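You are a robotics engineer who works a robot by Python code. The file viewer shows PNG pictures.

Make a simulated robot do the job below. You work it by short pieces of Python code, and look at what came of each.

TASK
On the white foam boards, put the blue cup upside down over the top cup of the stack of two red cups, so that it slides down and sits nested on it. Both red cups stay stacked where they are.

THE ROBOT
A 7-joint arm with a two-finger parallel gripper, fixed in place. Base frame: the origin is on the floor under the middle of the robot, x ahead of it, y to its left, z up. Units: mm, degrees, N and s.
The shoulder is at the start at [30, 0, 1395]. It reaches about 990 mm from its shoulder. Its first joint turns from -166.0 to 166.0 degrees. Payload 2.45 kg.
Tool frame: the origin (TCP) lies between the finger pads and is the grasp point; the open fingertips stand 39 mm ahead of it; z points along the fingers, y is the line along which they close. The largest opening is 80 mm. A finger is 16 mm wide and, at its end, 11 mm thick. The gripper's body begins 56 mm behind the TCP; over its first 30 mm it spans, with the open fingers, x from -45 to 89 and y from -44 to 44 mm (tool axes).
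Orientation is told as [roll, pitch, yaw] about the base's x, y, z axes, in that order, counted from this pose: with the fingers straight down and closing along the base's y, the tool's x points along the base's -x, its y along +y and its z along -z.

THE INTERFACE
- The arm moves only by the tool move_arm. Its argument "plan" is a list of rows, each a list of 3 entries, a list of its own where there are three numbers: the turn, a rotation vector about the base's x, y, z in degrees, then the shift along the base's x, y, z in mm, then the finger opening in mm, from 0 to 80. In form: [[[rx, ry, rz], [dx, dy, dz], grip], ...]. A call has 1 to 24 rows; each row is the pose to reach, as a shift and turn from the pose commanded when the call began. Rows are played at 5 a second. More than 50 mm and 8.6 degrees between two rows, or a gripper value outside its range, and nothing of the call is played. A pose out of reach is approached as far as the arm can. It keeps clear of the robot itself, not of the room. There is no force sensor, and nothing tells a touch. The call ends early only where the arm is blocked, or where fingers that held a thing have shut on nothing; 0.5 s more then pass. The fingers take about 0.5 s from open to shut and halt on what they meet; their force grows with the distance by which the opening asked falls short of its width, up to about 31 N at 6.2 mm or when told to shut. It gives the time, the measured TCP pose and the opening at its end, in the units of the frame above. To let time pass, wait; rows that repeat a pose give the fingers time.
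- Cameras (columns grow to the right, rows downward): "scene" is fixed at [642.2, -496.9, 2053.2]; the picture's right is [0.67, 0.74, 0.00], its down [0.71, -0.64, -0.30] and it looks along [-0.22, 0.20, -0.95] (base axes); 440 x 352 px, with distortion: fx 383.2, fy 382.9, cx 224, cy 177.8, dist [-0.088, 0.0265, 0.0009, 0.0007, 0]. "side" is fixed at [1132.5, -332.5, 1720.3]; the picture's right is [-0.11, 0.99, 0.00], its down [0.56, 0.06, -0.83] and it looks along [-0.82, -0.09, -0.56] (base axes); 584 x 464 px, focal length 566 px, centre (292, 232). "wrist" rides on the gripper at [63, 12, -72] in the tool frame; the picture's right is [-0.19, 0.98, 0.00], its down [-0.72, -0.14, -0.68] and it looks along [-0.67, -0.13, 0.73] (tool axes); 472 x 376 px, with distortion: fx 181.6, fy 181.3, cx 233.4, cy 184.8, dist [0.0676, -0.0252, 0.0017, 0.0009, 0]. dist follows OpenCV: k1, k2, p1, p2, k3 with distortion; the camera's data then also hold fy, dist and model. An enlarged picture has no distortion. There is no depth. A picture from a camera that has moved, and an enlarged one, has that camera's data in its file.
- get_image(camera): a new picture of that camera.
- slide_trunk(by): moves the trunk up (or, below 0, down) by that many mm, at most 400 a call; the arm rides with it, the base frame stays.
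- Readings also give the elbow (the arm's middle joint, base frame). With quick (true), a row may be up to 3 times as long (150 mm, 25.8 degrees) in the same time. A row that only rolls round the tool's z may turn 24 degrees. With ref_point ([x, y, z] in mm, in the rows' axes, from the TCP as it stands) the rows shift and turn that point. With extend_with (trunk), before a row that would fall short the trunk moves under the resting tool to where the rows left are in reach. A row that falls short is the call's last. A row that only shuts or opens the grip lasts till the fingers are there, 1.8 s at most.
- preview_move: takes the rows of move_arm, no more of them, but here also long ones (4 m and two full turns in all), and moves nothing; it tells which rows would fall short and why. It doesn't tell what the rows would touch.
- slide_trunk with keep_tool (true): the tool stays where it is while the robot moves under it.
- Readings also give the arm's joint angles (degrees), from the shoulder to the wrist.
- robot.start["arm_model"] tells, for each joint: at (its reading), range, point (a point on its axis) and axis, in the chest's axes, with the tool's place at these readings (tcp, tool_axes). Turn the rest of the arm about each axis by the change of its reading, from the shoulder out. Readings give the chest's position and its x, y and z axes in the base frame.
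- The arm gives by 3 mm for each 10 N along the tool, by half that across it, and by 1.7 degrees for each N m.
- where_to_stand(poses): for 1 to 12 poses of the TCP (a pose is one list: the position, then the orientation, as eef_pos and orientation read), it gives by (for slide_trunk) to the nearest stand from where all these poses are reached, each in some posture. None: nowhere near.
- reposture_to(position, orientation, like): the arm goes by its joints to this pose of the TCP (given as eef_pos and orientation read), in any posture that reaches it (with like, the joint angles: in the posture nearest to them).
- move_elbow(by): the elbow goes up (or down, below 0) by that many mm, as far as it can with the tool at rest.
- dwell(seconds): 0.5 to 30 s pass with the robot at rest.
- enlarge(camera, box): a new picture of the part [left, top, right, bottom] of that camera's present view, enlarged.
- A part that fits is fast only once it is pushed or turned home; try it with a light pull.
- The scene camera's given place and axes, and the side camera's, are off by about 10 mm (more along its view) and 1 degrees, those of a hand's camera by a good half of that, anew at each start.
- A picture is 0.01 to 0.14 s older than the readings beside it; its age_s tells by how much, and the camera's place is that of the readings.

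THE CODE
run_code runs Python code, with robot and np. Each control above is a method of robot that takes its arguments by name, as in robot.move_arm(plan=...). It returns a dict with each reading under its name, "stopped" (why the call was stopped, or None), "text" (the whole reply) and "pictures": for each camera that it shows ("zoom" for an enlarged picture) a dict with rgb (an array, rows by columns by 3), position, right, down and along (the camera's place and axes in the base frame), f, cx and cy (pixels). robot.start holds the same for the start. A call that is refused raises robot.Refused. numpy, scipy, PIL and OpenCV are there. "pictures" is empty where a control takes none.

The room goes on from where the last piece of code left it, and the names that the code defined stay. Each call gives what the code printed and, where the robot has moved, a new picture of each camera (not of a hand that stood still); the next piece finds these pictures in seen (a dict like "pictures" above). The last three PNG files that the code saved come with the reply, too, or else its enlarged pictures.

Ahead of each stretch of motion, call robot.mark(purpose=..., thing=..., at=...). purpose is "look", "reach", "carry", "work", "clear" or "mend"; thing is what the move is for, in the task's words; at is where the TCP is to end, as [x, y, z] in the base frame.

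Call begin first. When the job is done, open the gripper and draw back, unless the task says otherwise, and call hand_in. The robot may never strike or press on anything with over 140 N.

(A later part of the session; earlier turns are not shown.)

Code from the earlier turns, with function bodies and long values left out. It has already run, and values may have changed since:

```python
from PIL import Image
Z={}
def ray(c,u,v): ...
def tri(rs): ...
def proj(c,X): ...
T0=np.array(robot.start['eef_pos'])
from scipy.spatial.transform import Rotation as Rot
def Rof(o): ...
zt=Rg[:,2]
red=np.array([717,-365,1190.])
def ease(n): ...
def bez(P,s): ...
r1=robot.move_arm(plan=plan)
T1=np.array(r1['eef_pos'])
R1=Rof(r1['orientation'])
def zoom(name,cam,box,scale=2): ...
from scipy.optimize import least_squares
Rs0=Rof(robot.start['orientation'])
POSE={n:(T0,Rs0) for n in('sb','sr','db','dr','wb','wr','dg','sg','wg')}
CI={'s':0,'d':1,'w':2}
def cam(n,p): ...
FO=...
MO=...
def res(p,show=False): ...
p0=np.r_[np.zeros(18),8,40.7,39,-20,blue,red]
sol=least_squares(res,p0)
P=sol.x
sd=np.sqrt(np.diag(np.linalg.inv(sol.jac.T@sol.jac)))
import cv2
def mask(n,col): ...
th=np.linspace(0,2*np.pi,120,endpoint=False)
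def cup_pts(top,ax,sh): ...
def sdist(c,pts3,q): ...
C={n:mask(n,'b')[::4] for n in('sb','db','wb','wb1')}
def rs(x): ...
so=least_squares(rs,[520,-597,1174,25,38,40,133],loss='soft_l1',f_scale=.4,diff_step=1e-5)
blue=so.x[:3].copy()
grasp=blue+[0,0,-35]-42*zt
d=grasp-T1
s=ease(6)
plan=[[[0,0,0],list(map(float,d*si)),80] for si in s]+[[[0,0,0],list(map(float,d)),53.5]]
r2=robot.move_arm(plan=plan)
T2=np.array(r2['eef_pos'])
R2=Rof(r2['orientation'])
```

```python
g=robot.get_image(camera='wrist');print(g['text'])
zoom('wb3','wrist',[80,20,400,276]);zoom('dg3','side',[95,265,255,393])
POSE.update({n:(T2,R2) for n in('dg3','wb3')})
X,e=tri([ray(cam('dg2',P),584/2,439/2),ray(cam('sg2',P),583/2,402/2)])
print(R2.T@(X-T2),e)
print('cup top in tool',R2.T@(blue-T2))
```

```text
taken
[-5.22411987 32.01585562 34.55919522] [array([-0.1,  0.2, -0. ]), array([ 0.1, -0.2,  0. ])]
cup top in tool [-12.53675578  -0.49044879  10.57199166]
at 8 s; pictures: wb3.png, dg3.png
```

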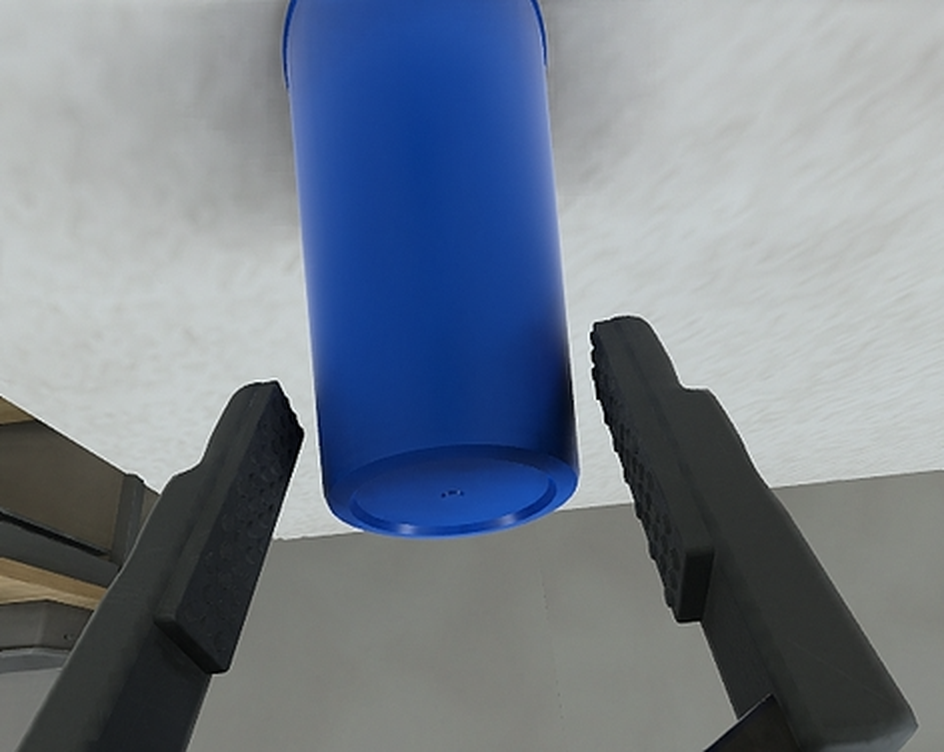

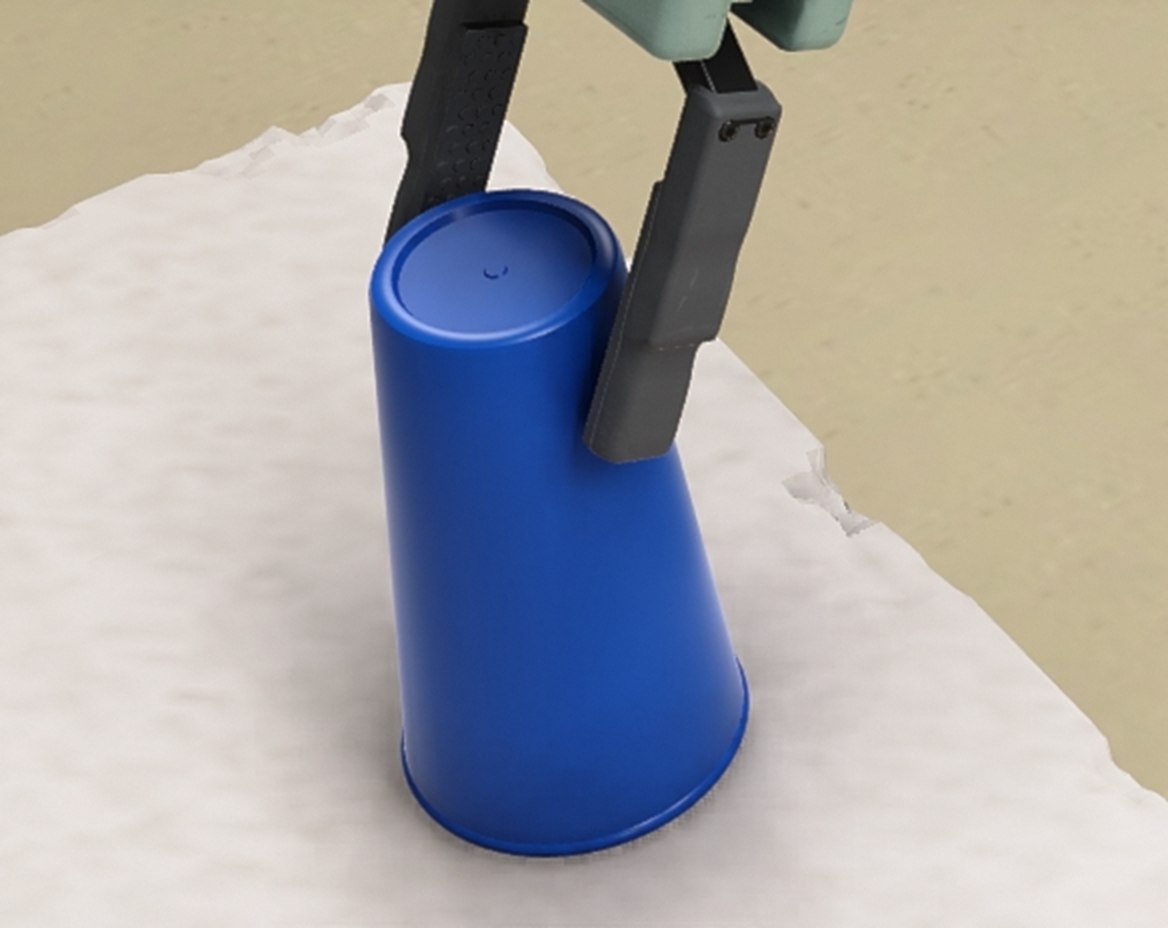

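```python
print(g.keys())
for n in('wg','wb1','wb2','wb3'):
    T,R=POSE[n];print(n,np.round(R.T@(Z[n]['position']-T),1),np.round(R.T@Z[n]['along'],3))
c=cam('wb3',P)
for nm,x,u,v in[('Ltop+',7.5,170,622),('Ltop-',-7.5,229,668),('Rtop+',7.5,685,550),('Rtop-',-7.5,678,620),('Ltip+',7.5,277,381),('Ltip-',-7.5,303,432),('Rtip+',7.5,595,324)]:
    o,d=ray(c,u/2,v/2);o=R2.T@(o-T2);d=R2.T@d
    print(nm,np.round(o+d*(x-o[0])/d[0],1))
c=cam('wg',P)
for nm,x,u,v in[('Ltop+',7.5,200,392),('Ltop-',-7.5,247,433),('Rtop+',7.5,684,326),('Rtop-',-7.5,673,384),('Ltip+',7.5,292,214),('Rtip+',7.5,596,158)]:
    o,d=ray(c,u/2,v/2);o=Rs0.T@(o-T0);d=Rs0.T@d
    print('open',nm,np.round(o+d*(x-o[0])/d[0],1))
print(tri([ray(cam('dg2',P),495/2,270/2),ray(cam('sg2',P),414/2,387/2),ray(cam('wb3',P),453/2,493/2)]))
zoom('wl','wrist',[140,125,230,197]);zoom('wrr','wrist',[240,110,330,182]);zoom('sg3','scene',[125,258,185,306])
```

```text
dict_keys(['stopped', 'text', 'taken', 'pictures'])
wg [ 64.8  12.2 -71. ] [-0.668 -0.133  0.732]
wb1 [ 63.1  11.8 -71.8] [-0.668 -0.131  0.733]
wb2 [ 64.6  12.4 -71.9] [-0.671 -0.132  0.73 ]
wb3 [ 64.6  12.4 -71.9] [-0.671 -0.132  0.73 ]
Ltop+ [  7.5 -33.8 -26.4]
Ltop- [ -7.5 -33.1 -25.2]
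Rtop+ [  7.5  34.  -24.9]
Rtop- [ -7.5  34.2 -25.2]
Ltip+ [  7.5 -33.6  33.7]
Ltip- [ -7.5 -33.9  34.9]
Rtip+ [ 7.5 34.1 33.7]
open Ltop+ [  7.5 -41.8 -19.9]
open Ltop- [ -7.5 -41.1 -19.5]
open Rtop+ [  7.5  41.5 -19. ]
open Rtop- [ -7.5  41.6 -19.1]
open Ltip+ [  7.5 -41.9  40.1]
open Rtip+ [ 7.5 41.5 40.7]
(array([ 520.58277496, -596.28422421, 1172.88160052]), [array([ 0.2, -0. , -0.2]), array([-0.8, -0.5,  0.2]), array([0.6, 0.5, 0. ])])
at 8 s; pictures: wl.png, wrr.png, sg3.png
```

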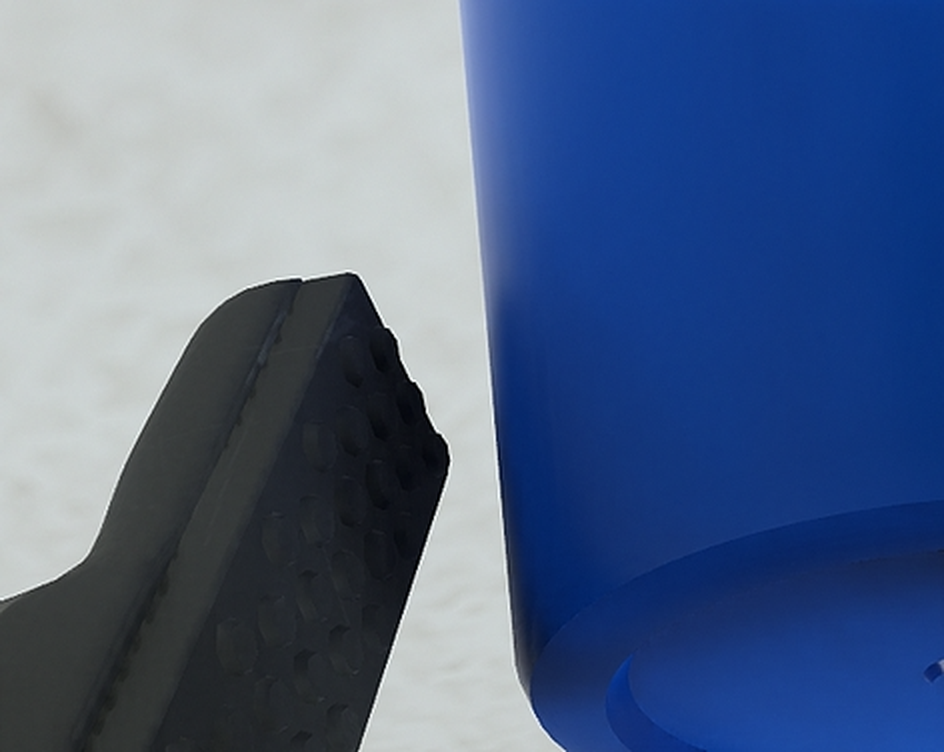

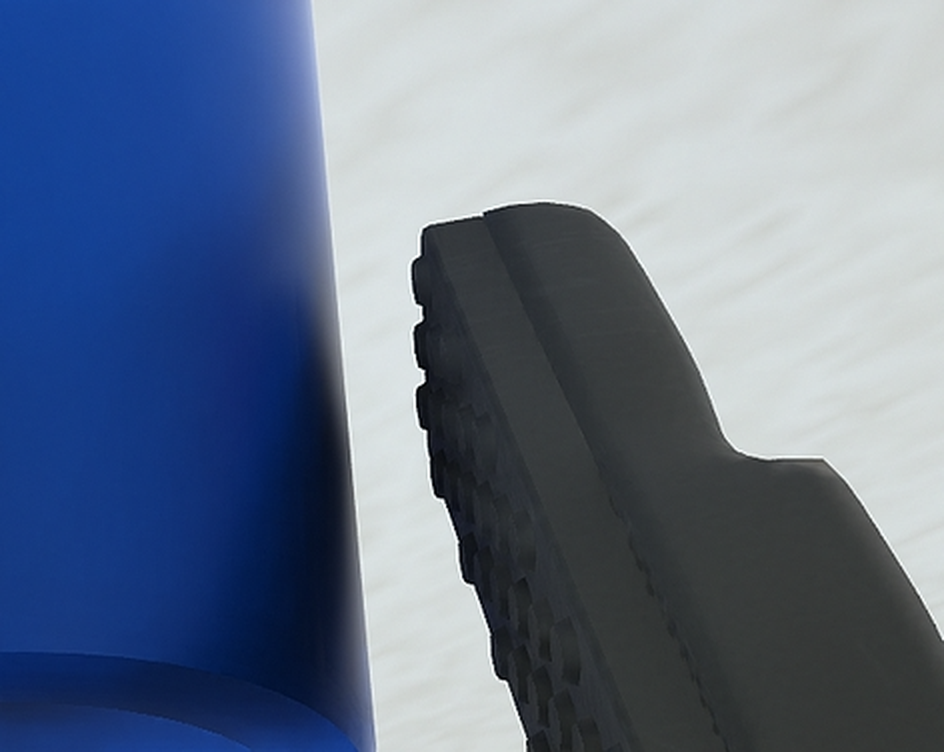

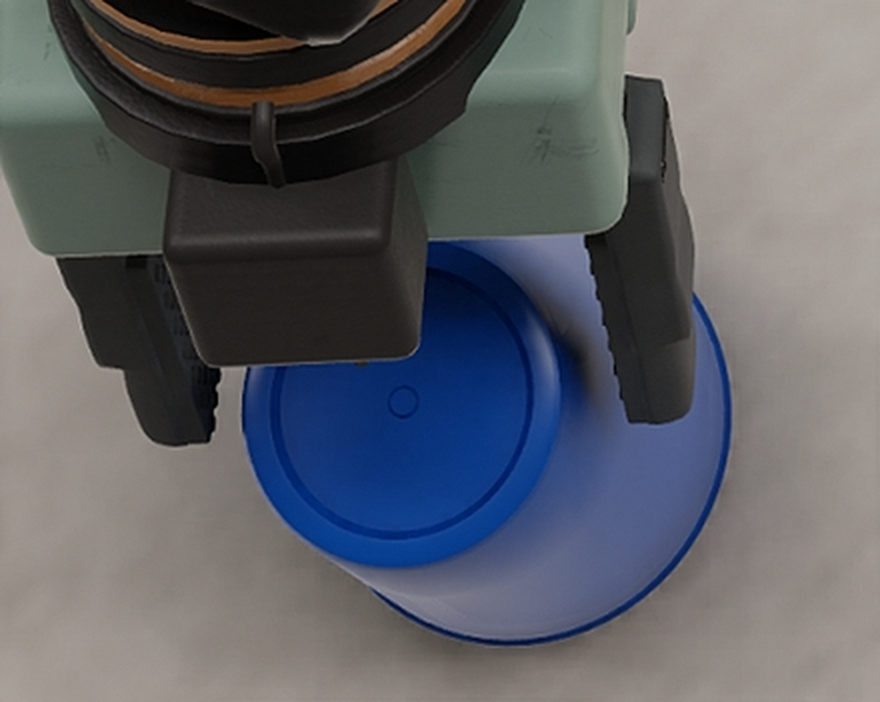

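```python
a=r2['pictures']['wrist']['rgb'];b=robot.get_image(camera='wrist')['pictures']['wrist']['rgb']
print(r2['stopped'],r2['pictures']['wrist']['age_s'],r2['time_s'],r1['time_s'])
Image.fromarray(np.vstack([a[110:320,60:410],b[110:320,60:410]])).resize((1050,1260),Image.LANCZOS).save('cmp.png')
```

```text
Traceback (most recent call last):
  File "code13", line 2, in <module>
    a=r2['pictures']['wrist']['rgb'];b=robot.get_image(camera='wrist')['pictures']['wrist']['rgb']
      ~~~~~~~~~~~~~~^^^^^^^^^
KeyError: 'wrist'
at 8 s; pictures: none, as the robot has not moved
```

```python
print(r2['stopped'])
r3=robot.dwell(seconds=0.5);print(r3['text'])
```

```text
None
time_s: 8.5
eef_pos: [508.1, -586.5, 1178.5]
orientation: [-0.2, -24.7, -39.8]
opening: 55.1
joint angles: [49.7, 57.7, -4.3, 73.4, 19.1, 25.7, -26.9]
elbow: [261.8, -280.1, 1579.4]
trunk travel left (down, up): [-424.0, 116.0]
chest position: [0.8, -0.7, 1394.7]
chest axes: [[1.0, -0.0001, -0.0003], [0.0001, 1.0, 0.0002], [0.0003, -0.0002, 1.0]]
at 8 s; pictures: scene, wrist, side
```

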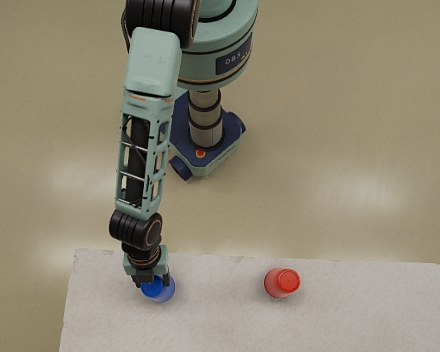

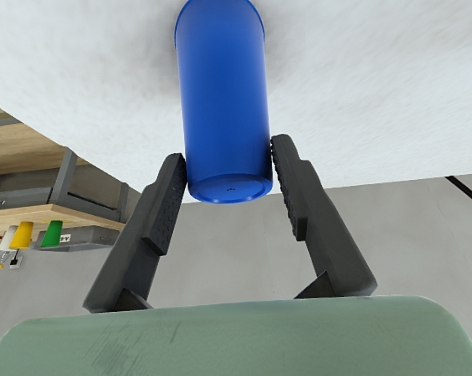

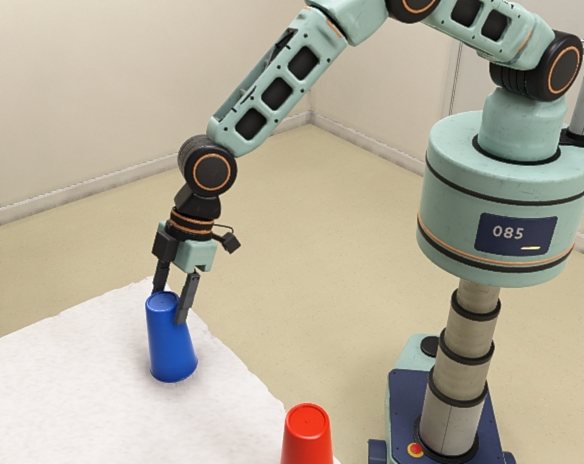

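```python
r4=robot.move_arm(plan=[[[0,0,0],[0,0,0],49.0]]*2);print(r4['text'])
T2=np.array(r4['eef_pos']);R2=Rof(r4['orientation'])
zoom('dg4','side',[95,265,255,393]);zoom('sg4','scene',[115,250,195,314]);zoom('wb4','wrist',[60,0,400,272])
POSE.update({n:(T2,R2) for n in('dg4','sg4','wb4')})
```

```text
time_s: 9.4
eef_pos: [508.0, -586.1, 1178.2]
orientation: [-0.3, -25.3, -39.8]
opening: 53.7
joint angles: [49.9, 57.5, -4.0, 73.9, 19.2, 24.8, -27.2]
elbow: [265.7, -279.3, 1579.4]
joints allow a turn about the tool's z of: [230.0, -200.0]
trunk travel left (down, up): [-424.0, 116.0]
chest position: [0.8, -0.7, 1394.7]
chest axes: [[1.0, -0.0001, -0.0003], [0.0001, 1.0, 0.0002], [0.0003, -0.0002, 1.0]]
at 9 s; pictures: scene, wrist, side, dg4.png, sg4.png, wb4.png
```

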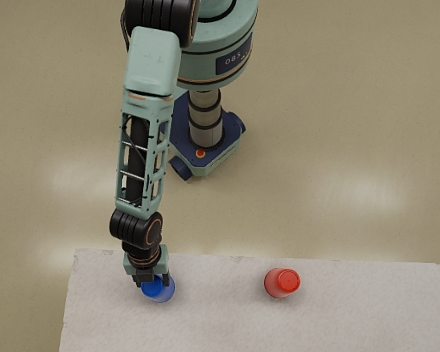

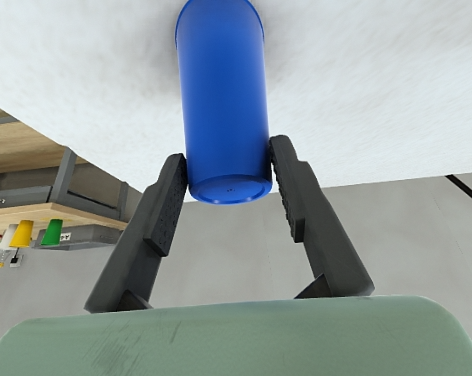

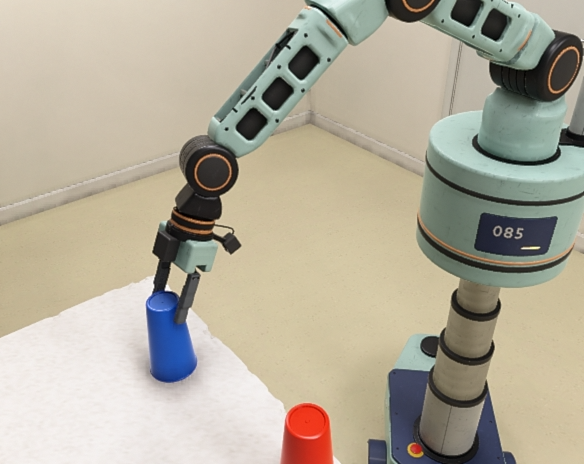

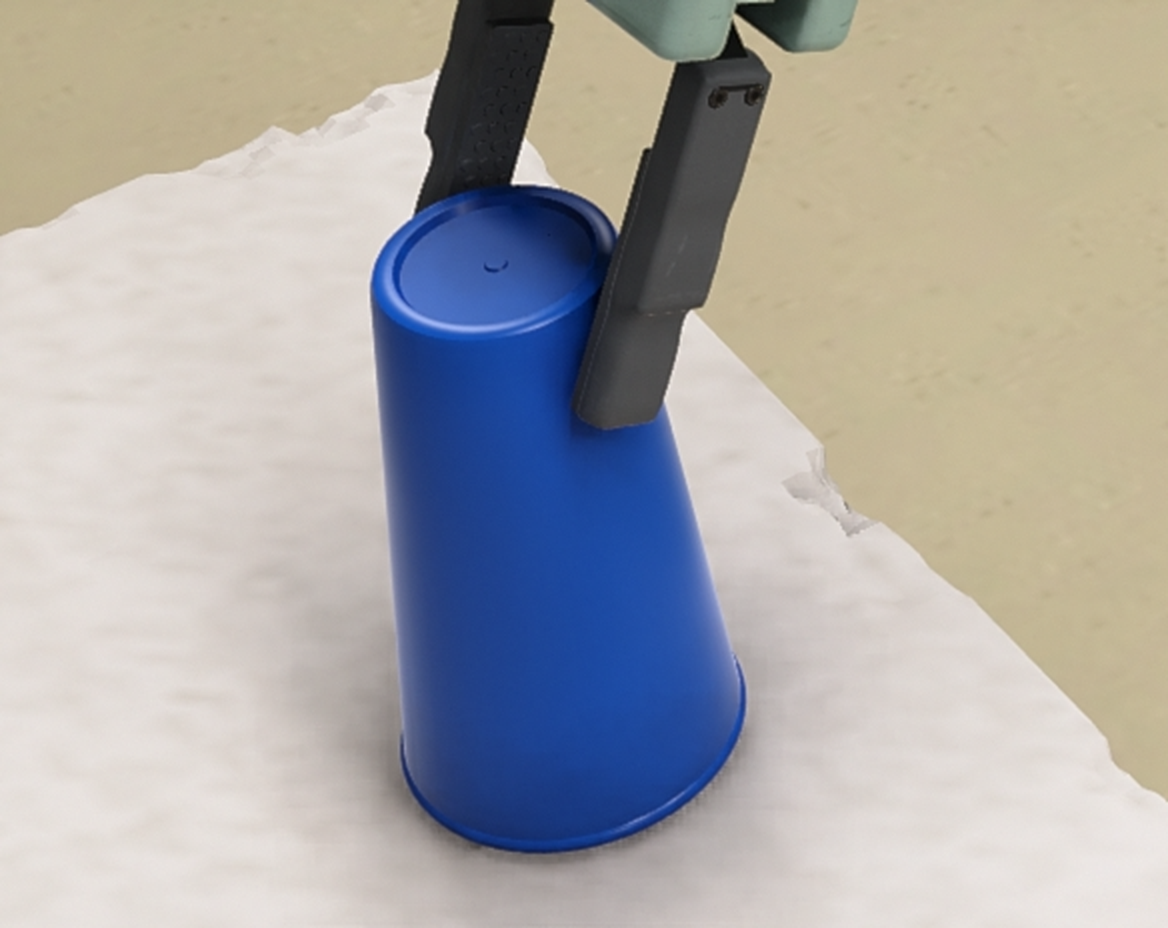

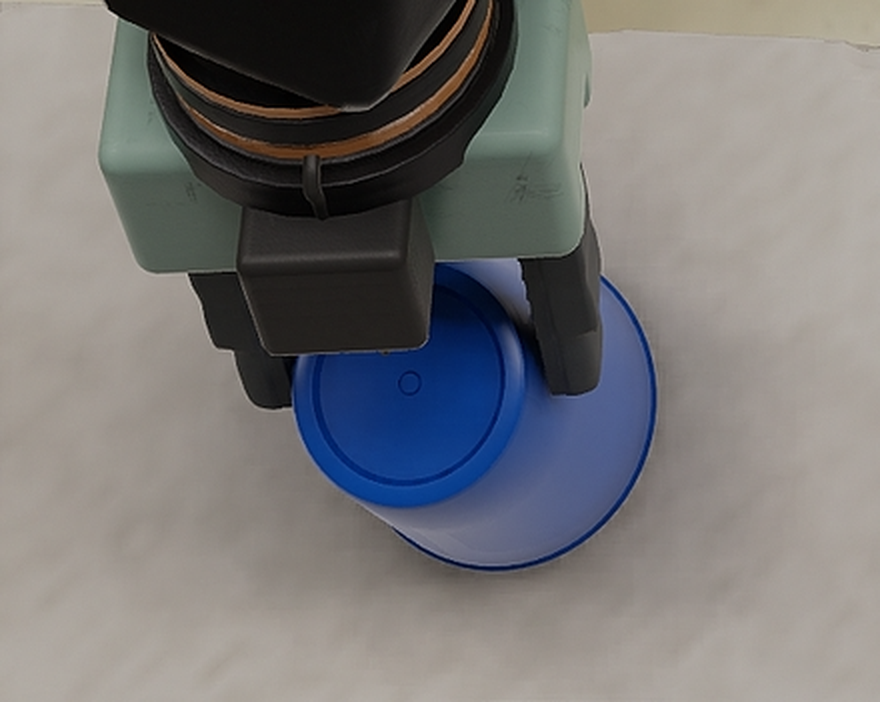

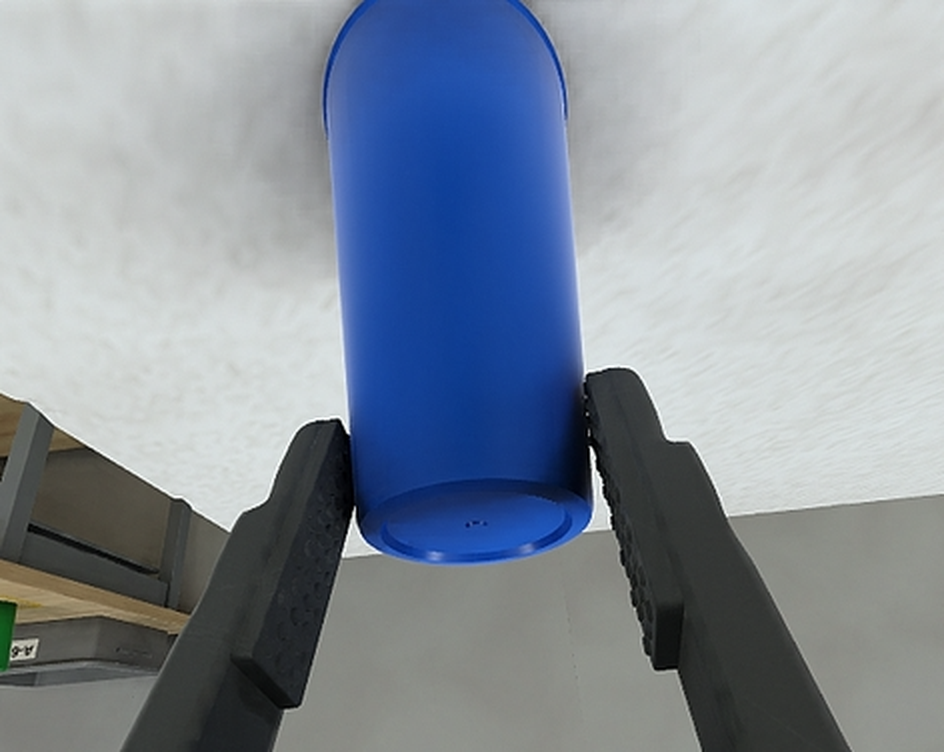

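```python
red=P[25:28]+[0,0,2.3]
dxy=(red-blue)*[1,1,0]
s=ease(18)
pts=bez([[0,0,0],[0,0,170],0.25*dxy+[0,0,200],dxy+[0,0,175]],s)
for p in pts: print(np.round(p), 'gap xy',round(np.linalg.norm((dxy-p)[:2])),'rim over red top',round(blue[2]-137+p[2]-red[2]))
plan=[[[0,0,0],list(map(float,p)),49.0] for p in pts]
robot.mark(purpose="carry",thing="blue cup",at=[float(v) for v in np.round(T2+dxy+[0,0,28],1)])
r5=robot.move_arm(plan=plan);print(r5['text'])
T5=np.array(r5['eef_pos']);R5=Rof(r5['orientation'])
```

```text
[0. 0. 3.] gap xy 306 rim over red top -147
[ 0.  0. 13.] gap xy 306 rim over red top -138
[ 1.  1. 29.] gap xy 305 rim over red top -122
[ 2.  2. 50.] gap xy 303 rim over red top -101
[ 5.  5. 76.] gap xy 299 rim over red top -75
[ 11.  12. 105.] gap xy 289 rim over red top -46
[ 22.  26. 133.] gap xy 272 rim over red top -17
[ 39.  46. 157.] gap xy 245 rim over red top 6
[ 61.  72. 172.] gap xy 212 rim over red top 21
[ 84.  99. 179.] gap xy 176 rim over red top 29
[107. 127. 182.] gap xy 140 rim over red top 32
[129. 152. 183.] gap xy 106 rim over red top 32
[149. 176. 181.] gap xy 76 rim over red top 31
[165. 196. 180.] gap xy 50 rim over red top 29
[179. 212. 178.] gap xy 28 rim over red top 27
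[189. 224. 176.] gap xy 13 rim over red top 26
[195. 231. 175.] gap xy 3 rim over red top 25
[197. 233. 175.] gap xy 0 rim over red top 24
time_s: 13.6
eef_pos: [702.7, -352.2, 1351.1]
orientation: [-0.3, -25.3, -39.8]
opening: 53.7
joint angles: [16.5, 46.6, -17.4, 68.3, 9.6, 42.1, 8.2]
elbow: [333.6, -103.1, 1647.8]
joints allow a turn about the tool's z of: [190.0, -210.0]
trunk travel left (down, up): [-424.0, 116.0]
chest position: [1.0, -0.6, 1394.7]
chest axes: [[1.0, -0.0001, -0.0004], [0.0001, 1.0, 0.0001], [0.0004, -0.0001, 1.0]]
at 14 s; pictures: scene, wrist, side
```

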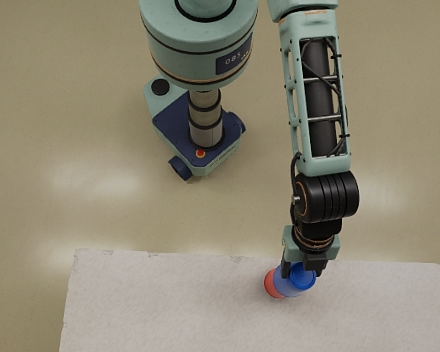

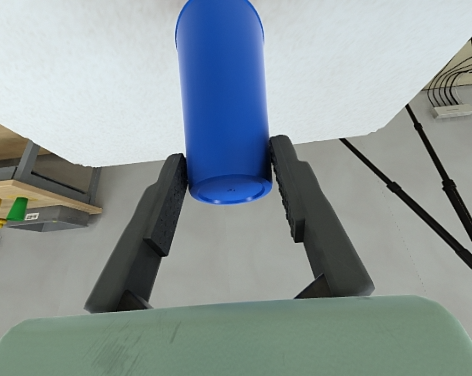

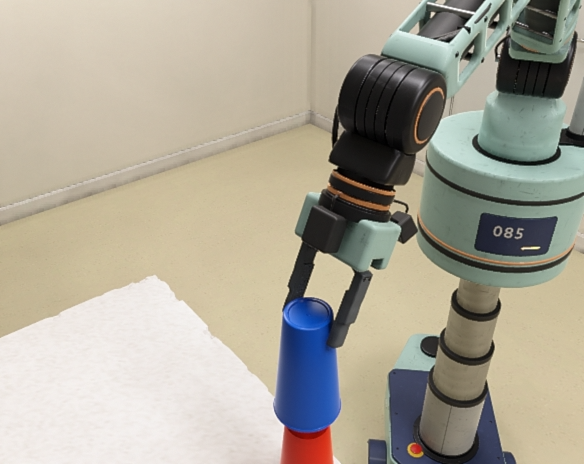

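```python
zoom('d5','side',[200,288,420,464]);zoom('s5','scene',[252,250,328,310]);zoom('w5','wrist',[60,0,400,272])
POSE.update({n:(T5,R5) for n in('d5','s5','w5')})
```

```text
at 14 s; pictures: d5.png, s5.png, w5.png
```

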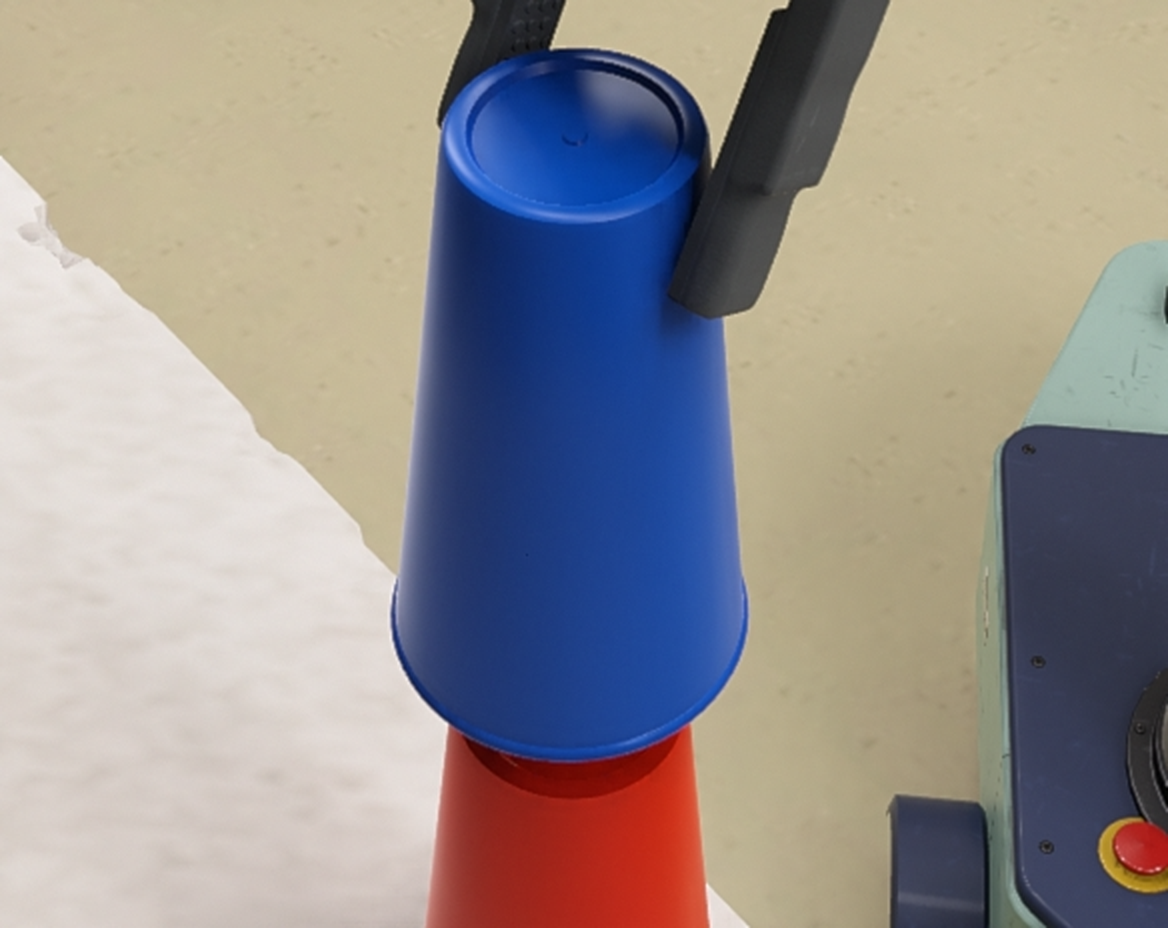

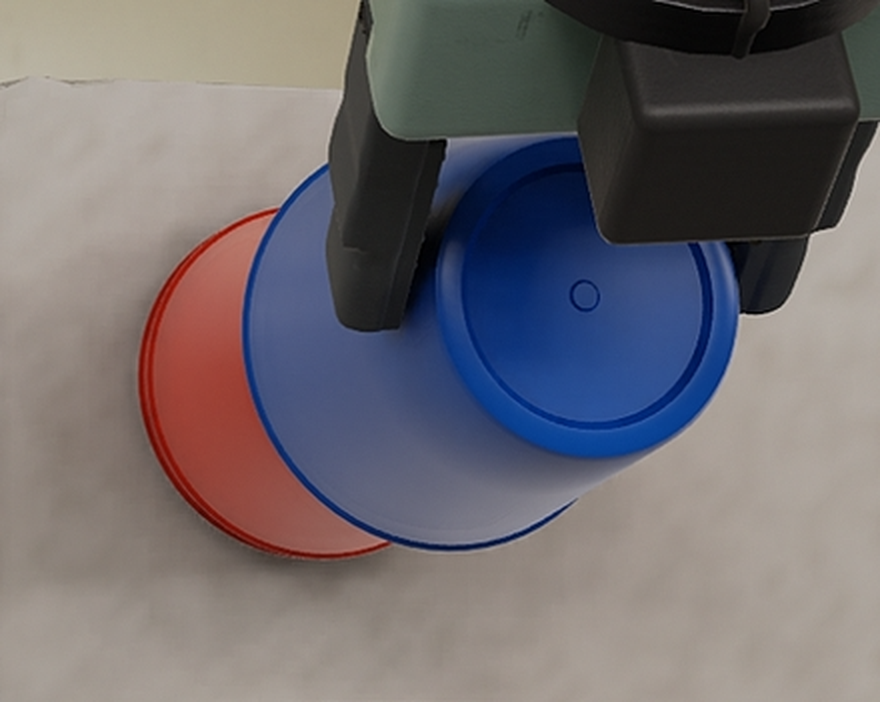

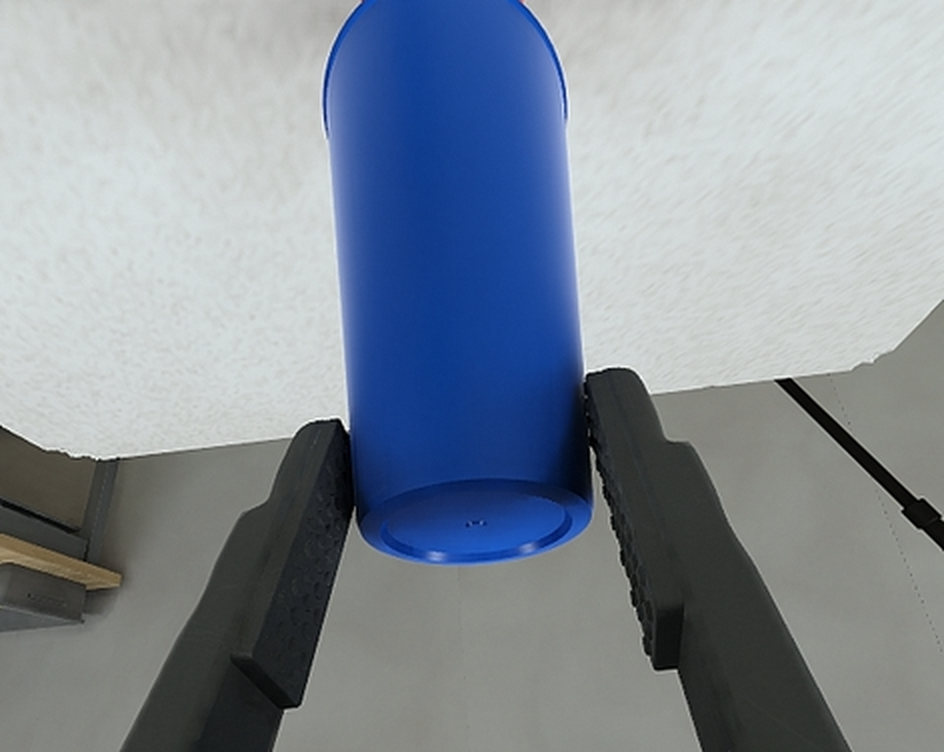

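```python
bm,e=tri([ray(cam('d5',P),573/2,137/2),ray(cam('s5',P),585/2,296/2)]);print('blue mark',bm,e)
rm,e=tri([ray(cam('dr',P),276,215),ray(cam('sr',P),258,160)]);print('red mark',rm,e)
def fitring(obs,x0):
    def f(x):
        o=[]
        for n,pp,sc in obs:
            c=cam(n,P)
            for u,v in pp:
                p,d=ray(c,u/sc,v/sc);q=p+d*(x[2]-p[2])/d[2]
                o.append(np.linalg.norm(q[:2]-x[:2])-x[3])
        return o
    s=least_squares(f,x0);return np.round(s.x,1),np.round(np.std(s.fun),2)
print('blue rim',fitring([('d5',[(391,620),(400,662),(448,725),(570,763),(690,724),(740,655),(749,615)],2),('s5',[(328,163),(277,209),(242,320),(270,440),(390,544),(450,551),(577,499)],2)],[717,-364,1212,38]))
q=mask('sr','r');q=q[q[:,0]<190][::8]
c=cam('sr',P);pp=[]
for u,v in q:
    p,d=ray(c,u,v);pp.append((p+d*(1039-p[2])/d[2])[:2])
pp=np.array(pp);s_=least_squares(lambda x:np.linalg.norm(pp-x[:2],axis=1)-x[2],[717,-364,38]);print('red rim',s_.x)
```

```text
blue mark [ 715.11684533 -363.48721255 1346.29238636] [array([ 0.1, -0.5, -0.1]), array([-0.1,  0.5,  0.1])]
red mark [ 717.38480662 -363.6214409  1185.43478633] [array([ 0. , -0.1, -0. ]), array([-0. ,  0.1,  0. ])]
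blue rim (array([ 715.4, -364.1, 1212.7,   37.7]), np.float64(0.38))
red rim [ 716.23829075 -364.51469524   38.49490783]
at 14 s; pictures: none, as the robot has not moved
```

```python
s=ease(12)
d=np.array([1.6,0.0,-145.5])
plan=[[[0,0,0],[float(d[0]*min(1,si*4)),float(d[1]*min(1,si*4)),float(d[2]*si)],49.0] for si in s]
robot.mark(purpose="carry",thing="blue cup",at=[float(v) for v in np.round(T5+d,1)])
r6=robot.move_arm(plan=plan);print(r6['text'])
T6=np.array(r6['eef_pos']);R6=Rof(r6['orientation'])
zoom('d6','side',[240,352,380,464]);zoom('s6','scene',[252,250,328,310]);zoom('w6','wrist',[60,0,400,272])
POSE.update({n:(T6,R6) for n in('d6','s6','w6')})
```

```text
time_s: 16.5
eef_pos: [706.4, -351.1, 1207.0]
orientation: [-0.3, -25.4, -39.8]
opening: 54.3
joint angles: [17.3, 56.6, -15.1, 72.2, 11.1, 27.9, 8.1]
elbow: [368.6, -116.5, 1586.1]
joints allow a turn about the tool's z of: [190.0, -220.0]
trunk travel left (down, up): [-424.0, 116.0]
chest position: [0.5, -0.4, 1394.8]
chest axes: [[1.0, -0.0001, -0.0001], [0.0001, 1.0, -0.0001], [0.0001, 0.0001, 1.0]]
at 17 s; pictures: scene, wrist, side, d6.png, s6.png, w6.png
```

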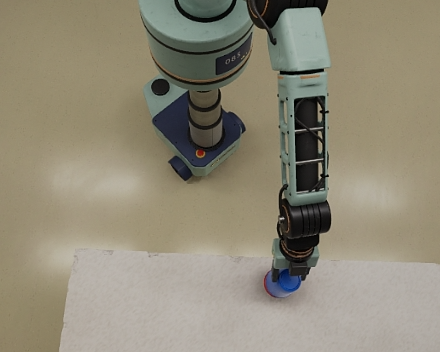

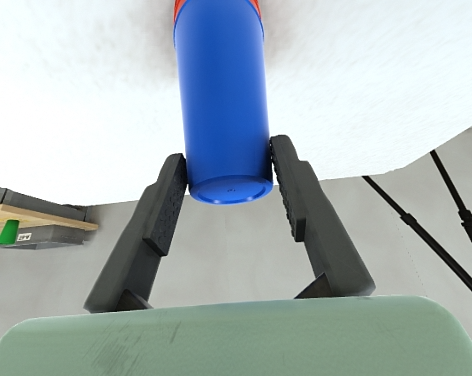

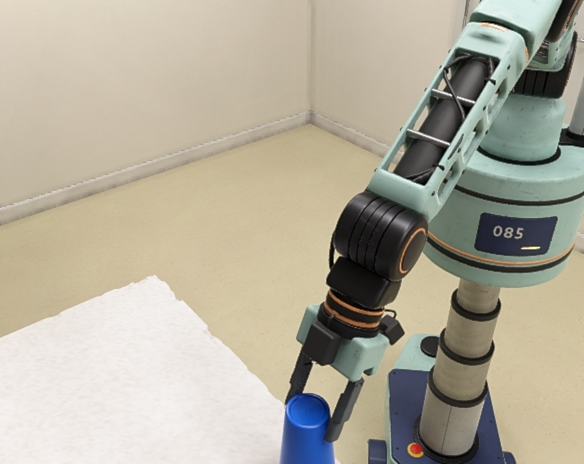

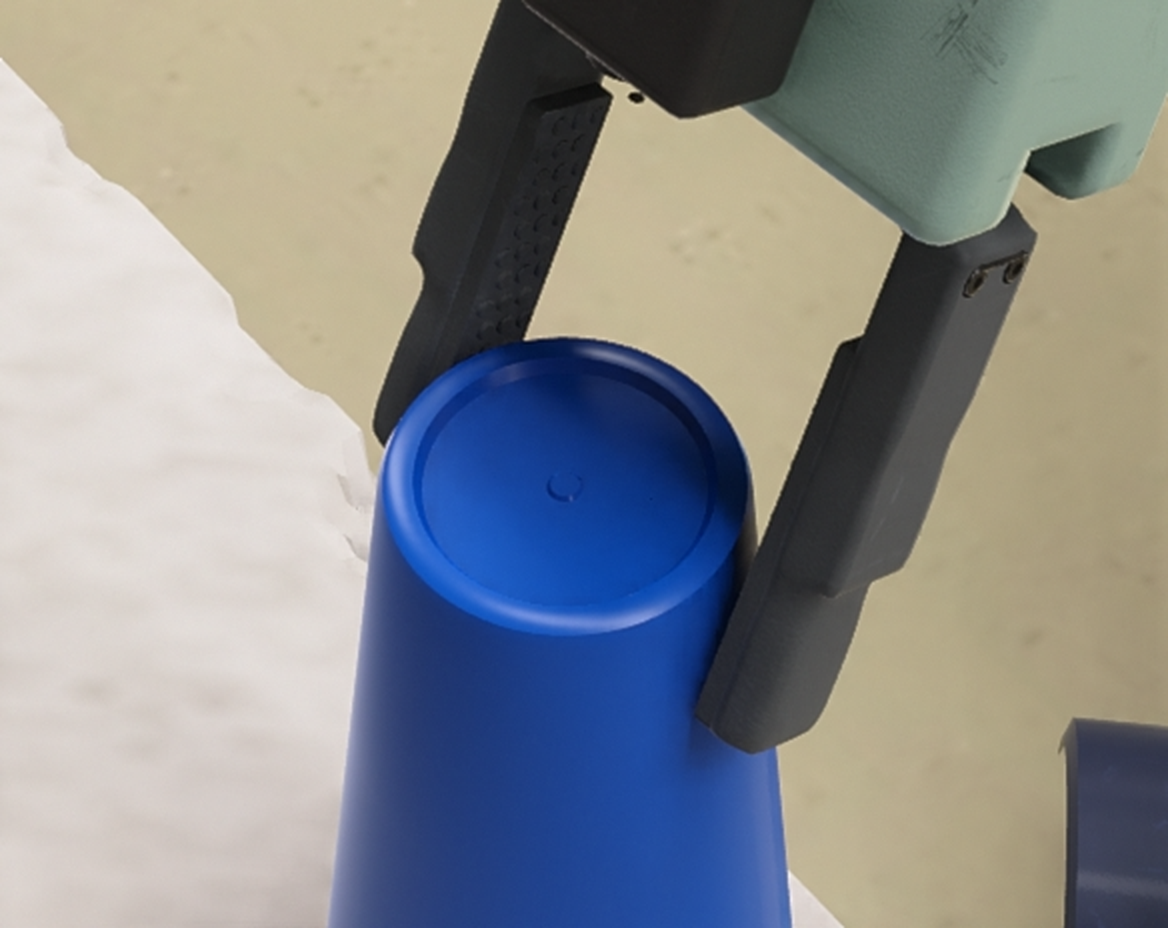

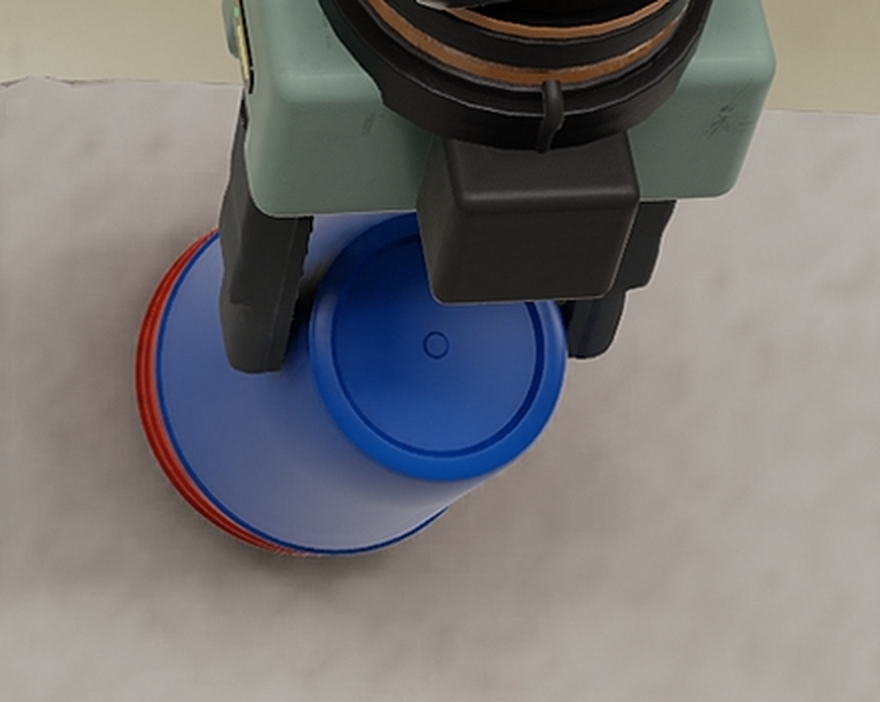

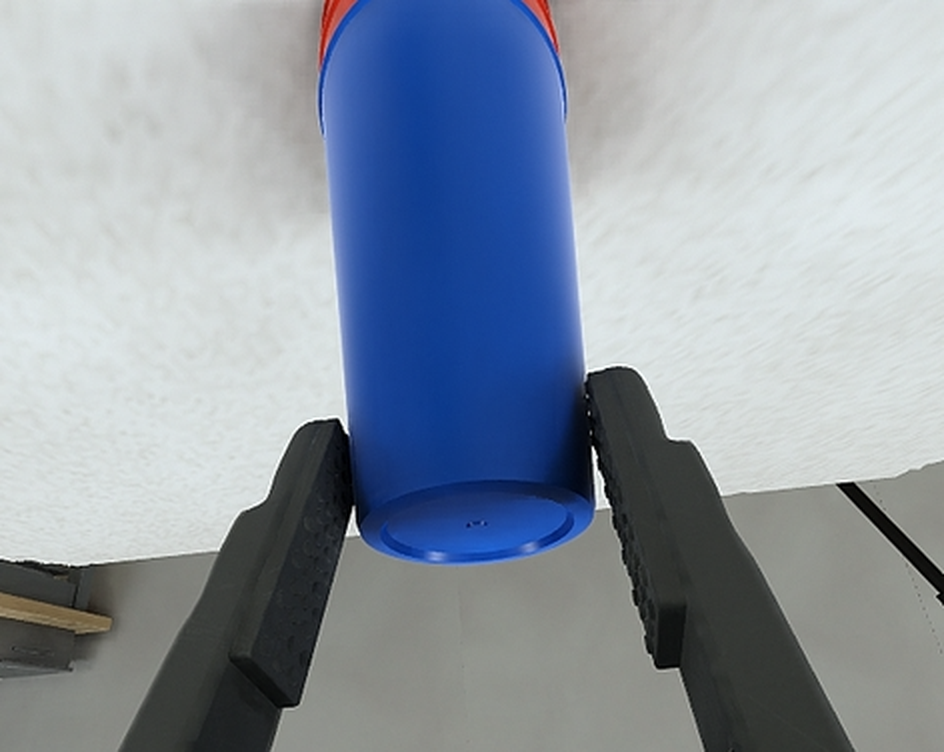

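```python
bm,e=tri([ray(cam('d6',P),565/2,485/2),ray(cam('s6',P),436/2,345/2)]);print('blue mark',bm,e, bm-rm)
print('blue rim',fitring([('s6',[(218,234),(176,293),(156,370),(180,460),(250,533),(330,555),(400,541),(446,511)],2),('w6',[(318,100),(326,50),(355,2),(524,2),(556,50),(567,100)],2)],[717,-364,1070,38]))
zoom('w6b','wrist',[160,0,280,96])
```

```text
blue mark [ 716.49490971 -363.29135266 1202.71263465] [array([ 0. , -0.1, -0. ]), array([-0. ,  0.1,  0. ])] [-0.88989691  0.33008823 17.27784831]
blue rim (array([ 717.9, -362.6, 1071.5,   38.2]), np.float64(1.72))
at 17 s; pictures: w6b.png
```

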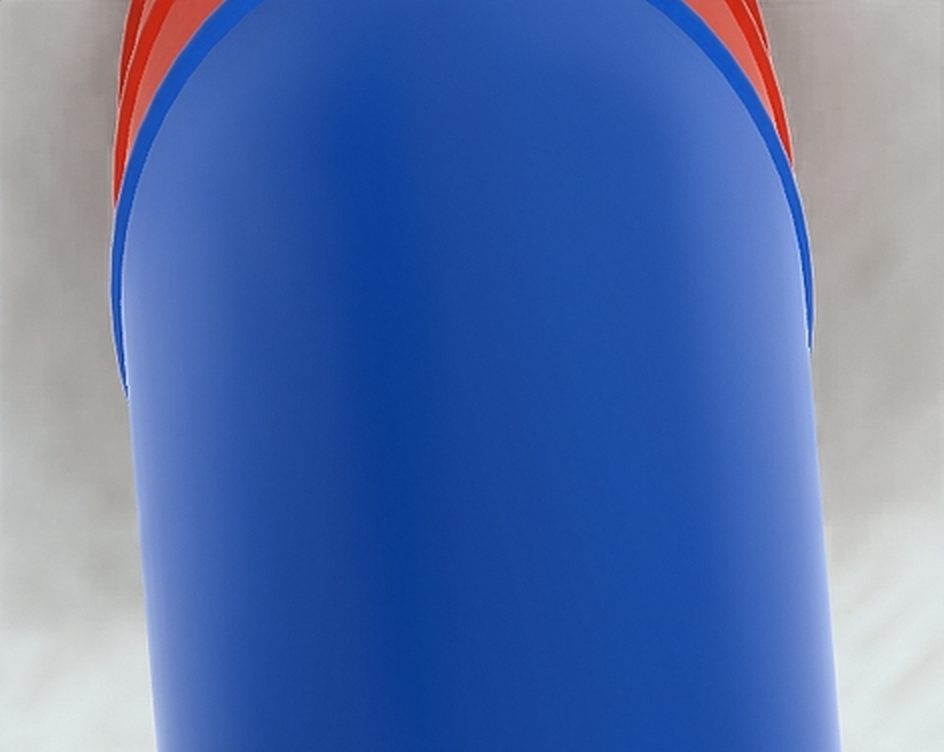

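```python
im=Z['wr']['rgb'][55:145,170:300]
Image.fromarray(im).resize((1040,720),Image.BICUBIC).save('wr_crop.png')
c=cam('wr',P)
for z in (1038,1045,1050,1052,1054,1056,1058):
    uv=proj(c,np.array([717,-364,z])+38*np.stack([np.cos(th),np.sin(th),0*th],1))
    print(z,np.round((uv[uv[:,1].argmin()]-[170,55])*8))
```

```text
1038 [527. 109.]
1045 [534. 170.]
1050 [539. 214.]
1052 [541. 232.]
1054 [543. 250.]
1056 [545. 268.]
1058 [548. 286.]
at 17 s; pictures: wr_crop.png
```

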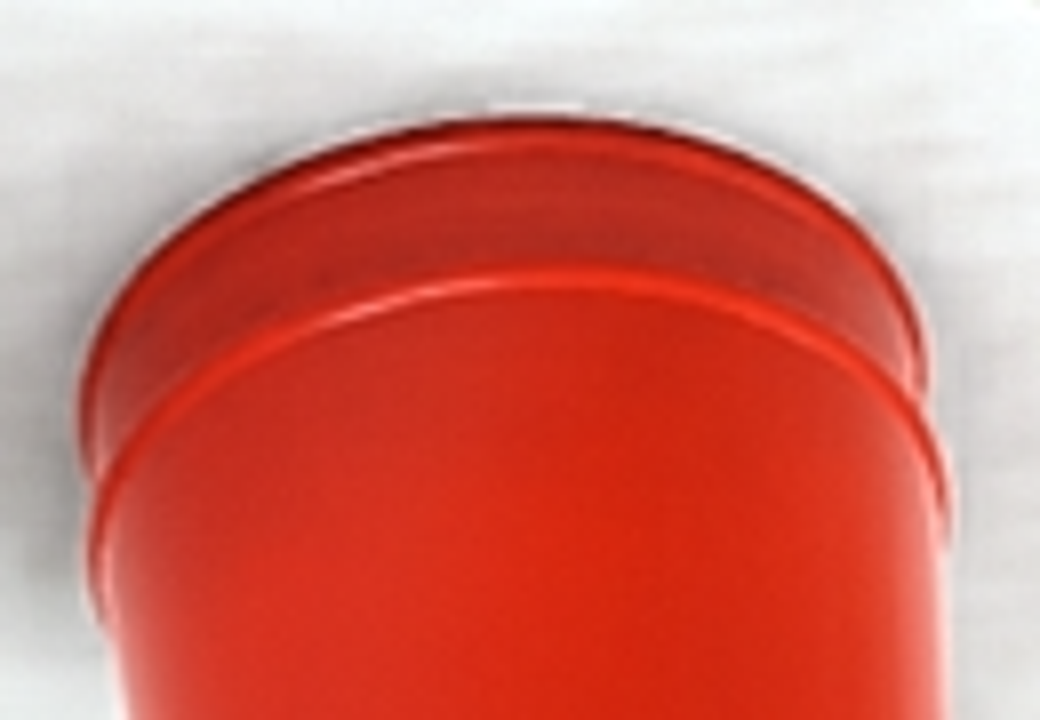

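```python
robot.mark(purpose="carry",thing="blue cup",at=[float(v) for v in np.round(T6+[0,0,-2],1)])
r7=robot.move_arm(plan=[[[0,0,0],[0,0,-2.0],49.0]]);print(r7['eef_pos'],r7['opening'])
back=-70*zt+np.array([0,0,50])
robot.mark(purpose="clear",thing="blue cup",at=[float(v) for v in np.round(np.array(r7['eef_pos'])+back,1)])
r8=robot.move_arm(plan=[[[0,0,0],[0,0,0],80]]*2);print(r8['eef_pos'],r8['opening'])
if r8['opening']<62:
    r8=robot.dwell(seconds=0.5);print(r8['opening'])
if r8['opening']>=62:
    r9=robot.move_arm(plan=[[[0,0,0],list(map(float,back*si)),80] for si in ease(7)]);print(r9['text'])
    T9=np.array(r9['eef_pos']);R9=Rof(r9['orientation'])
    zoom('d9','side',[240,352,380,464]);zoom('s9','scene',[252,250,328,310]);zoom('w9','wrist',[140,0,310,136])
    POSE.update({n:(T9,R9) for n in('d9','s9','w9')})
```

```text
[706.4, -351.2, 1206.6] 53.9
[705.8, -353.8, 1204.6] 80.0
time_s: 19.8
eef_pos: [682.8, -333.5, 1318.2]
orientation: [-0.3, -25.0, -39.8]
opening: 80.0
joint angles: [15.1, 44.7, -17.0, 77.2, 9.3, 35.4, 8.5]
elbow: [327.4, -93.1, 1655.2]
joints allow a turn about the tool's z of: [190.0, -220.0]
trunk travel left (down, up): [-424.0, 116.0]
chest position: [0.8, -0.5, 1394.7]
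chest axes: [[1.0, -0.0001, -0.0003], [0.0001, 1.0, 0.0], [0.0003, 0.0, 1.0]]
at 20 s; pictures: scene, wrist, side, d9.png, s9.png, w9.png
```

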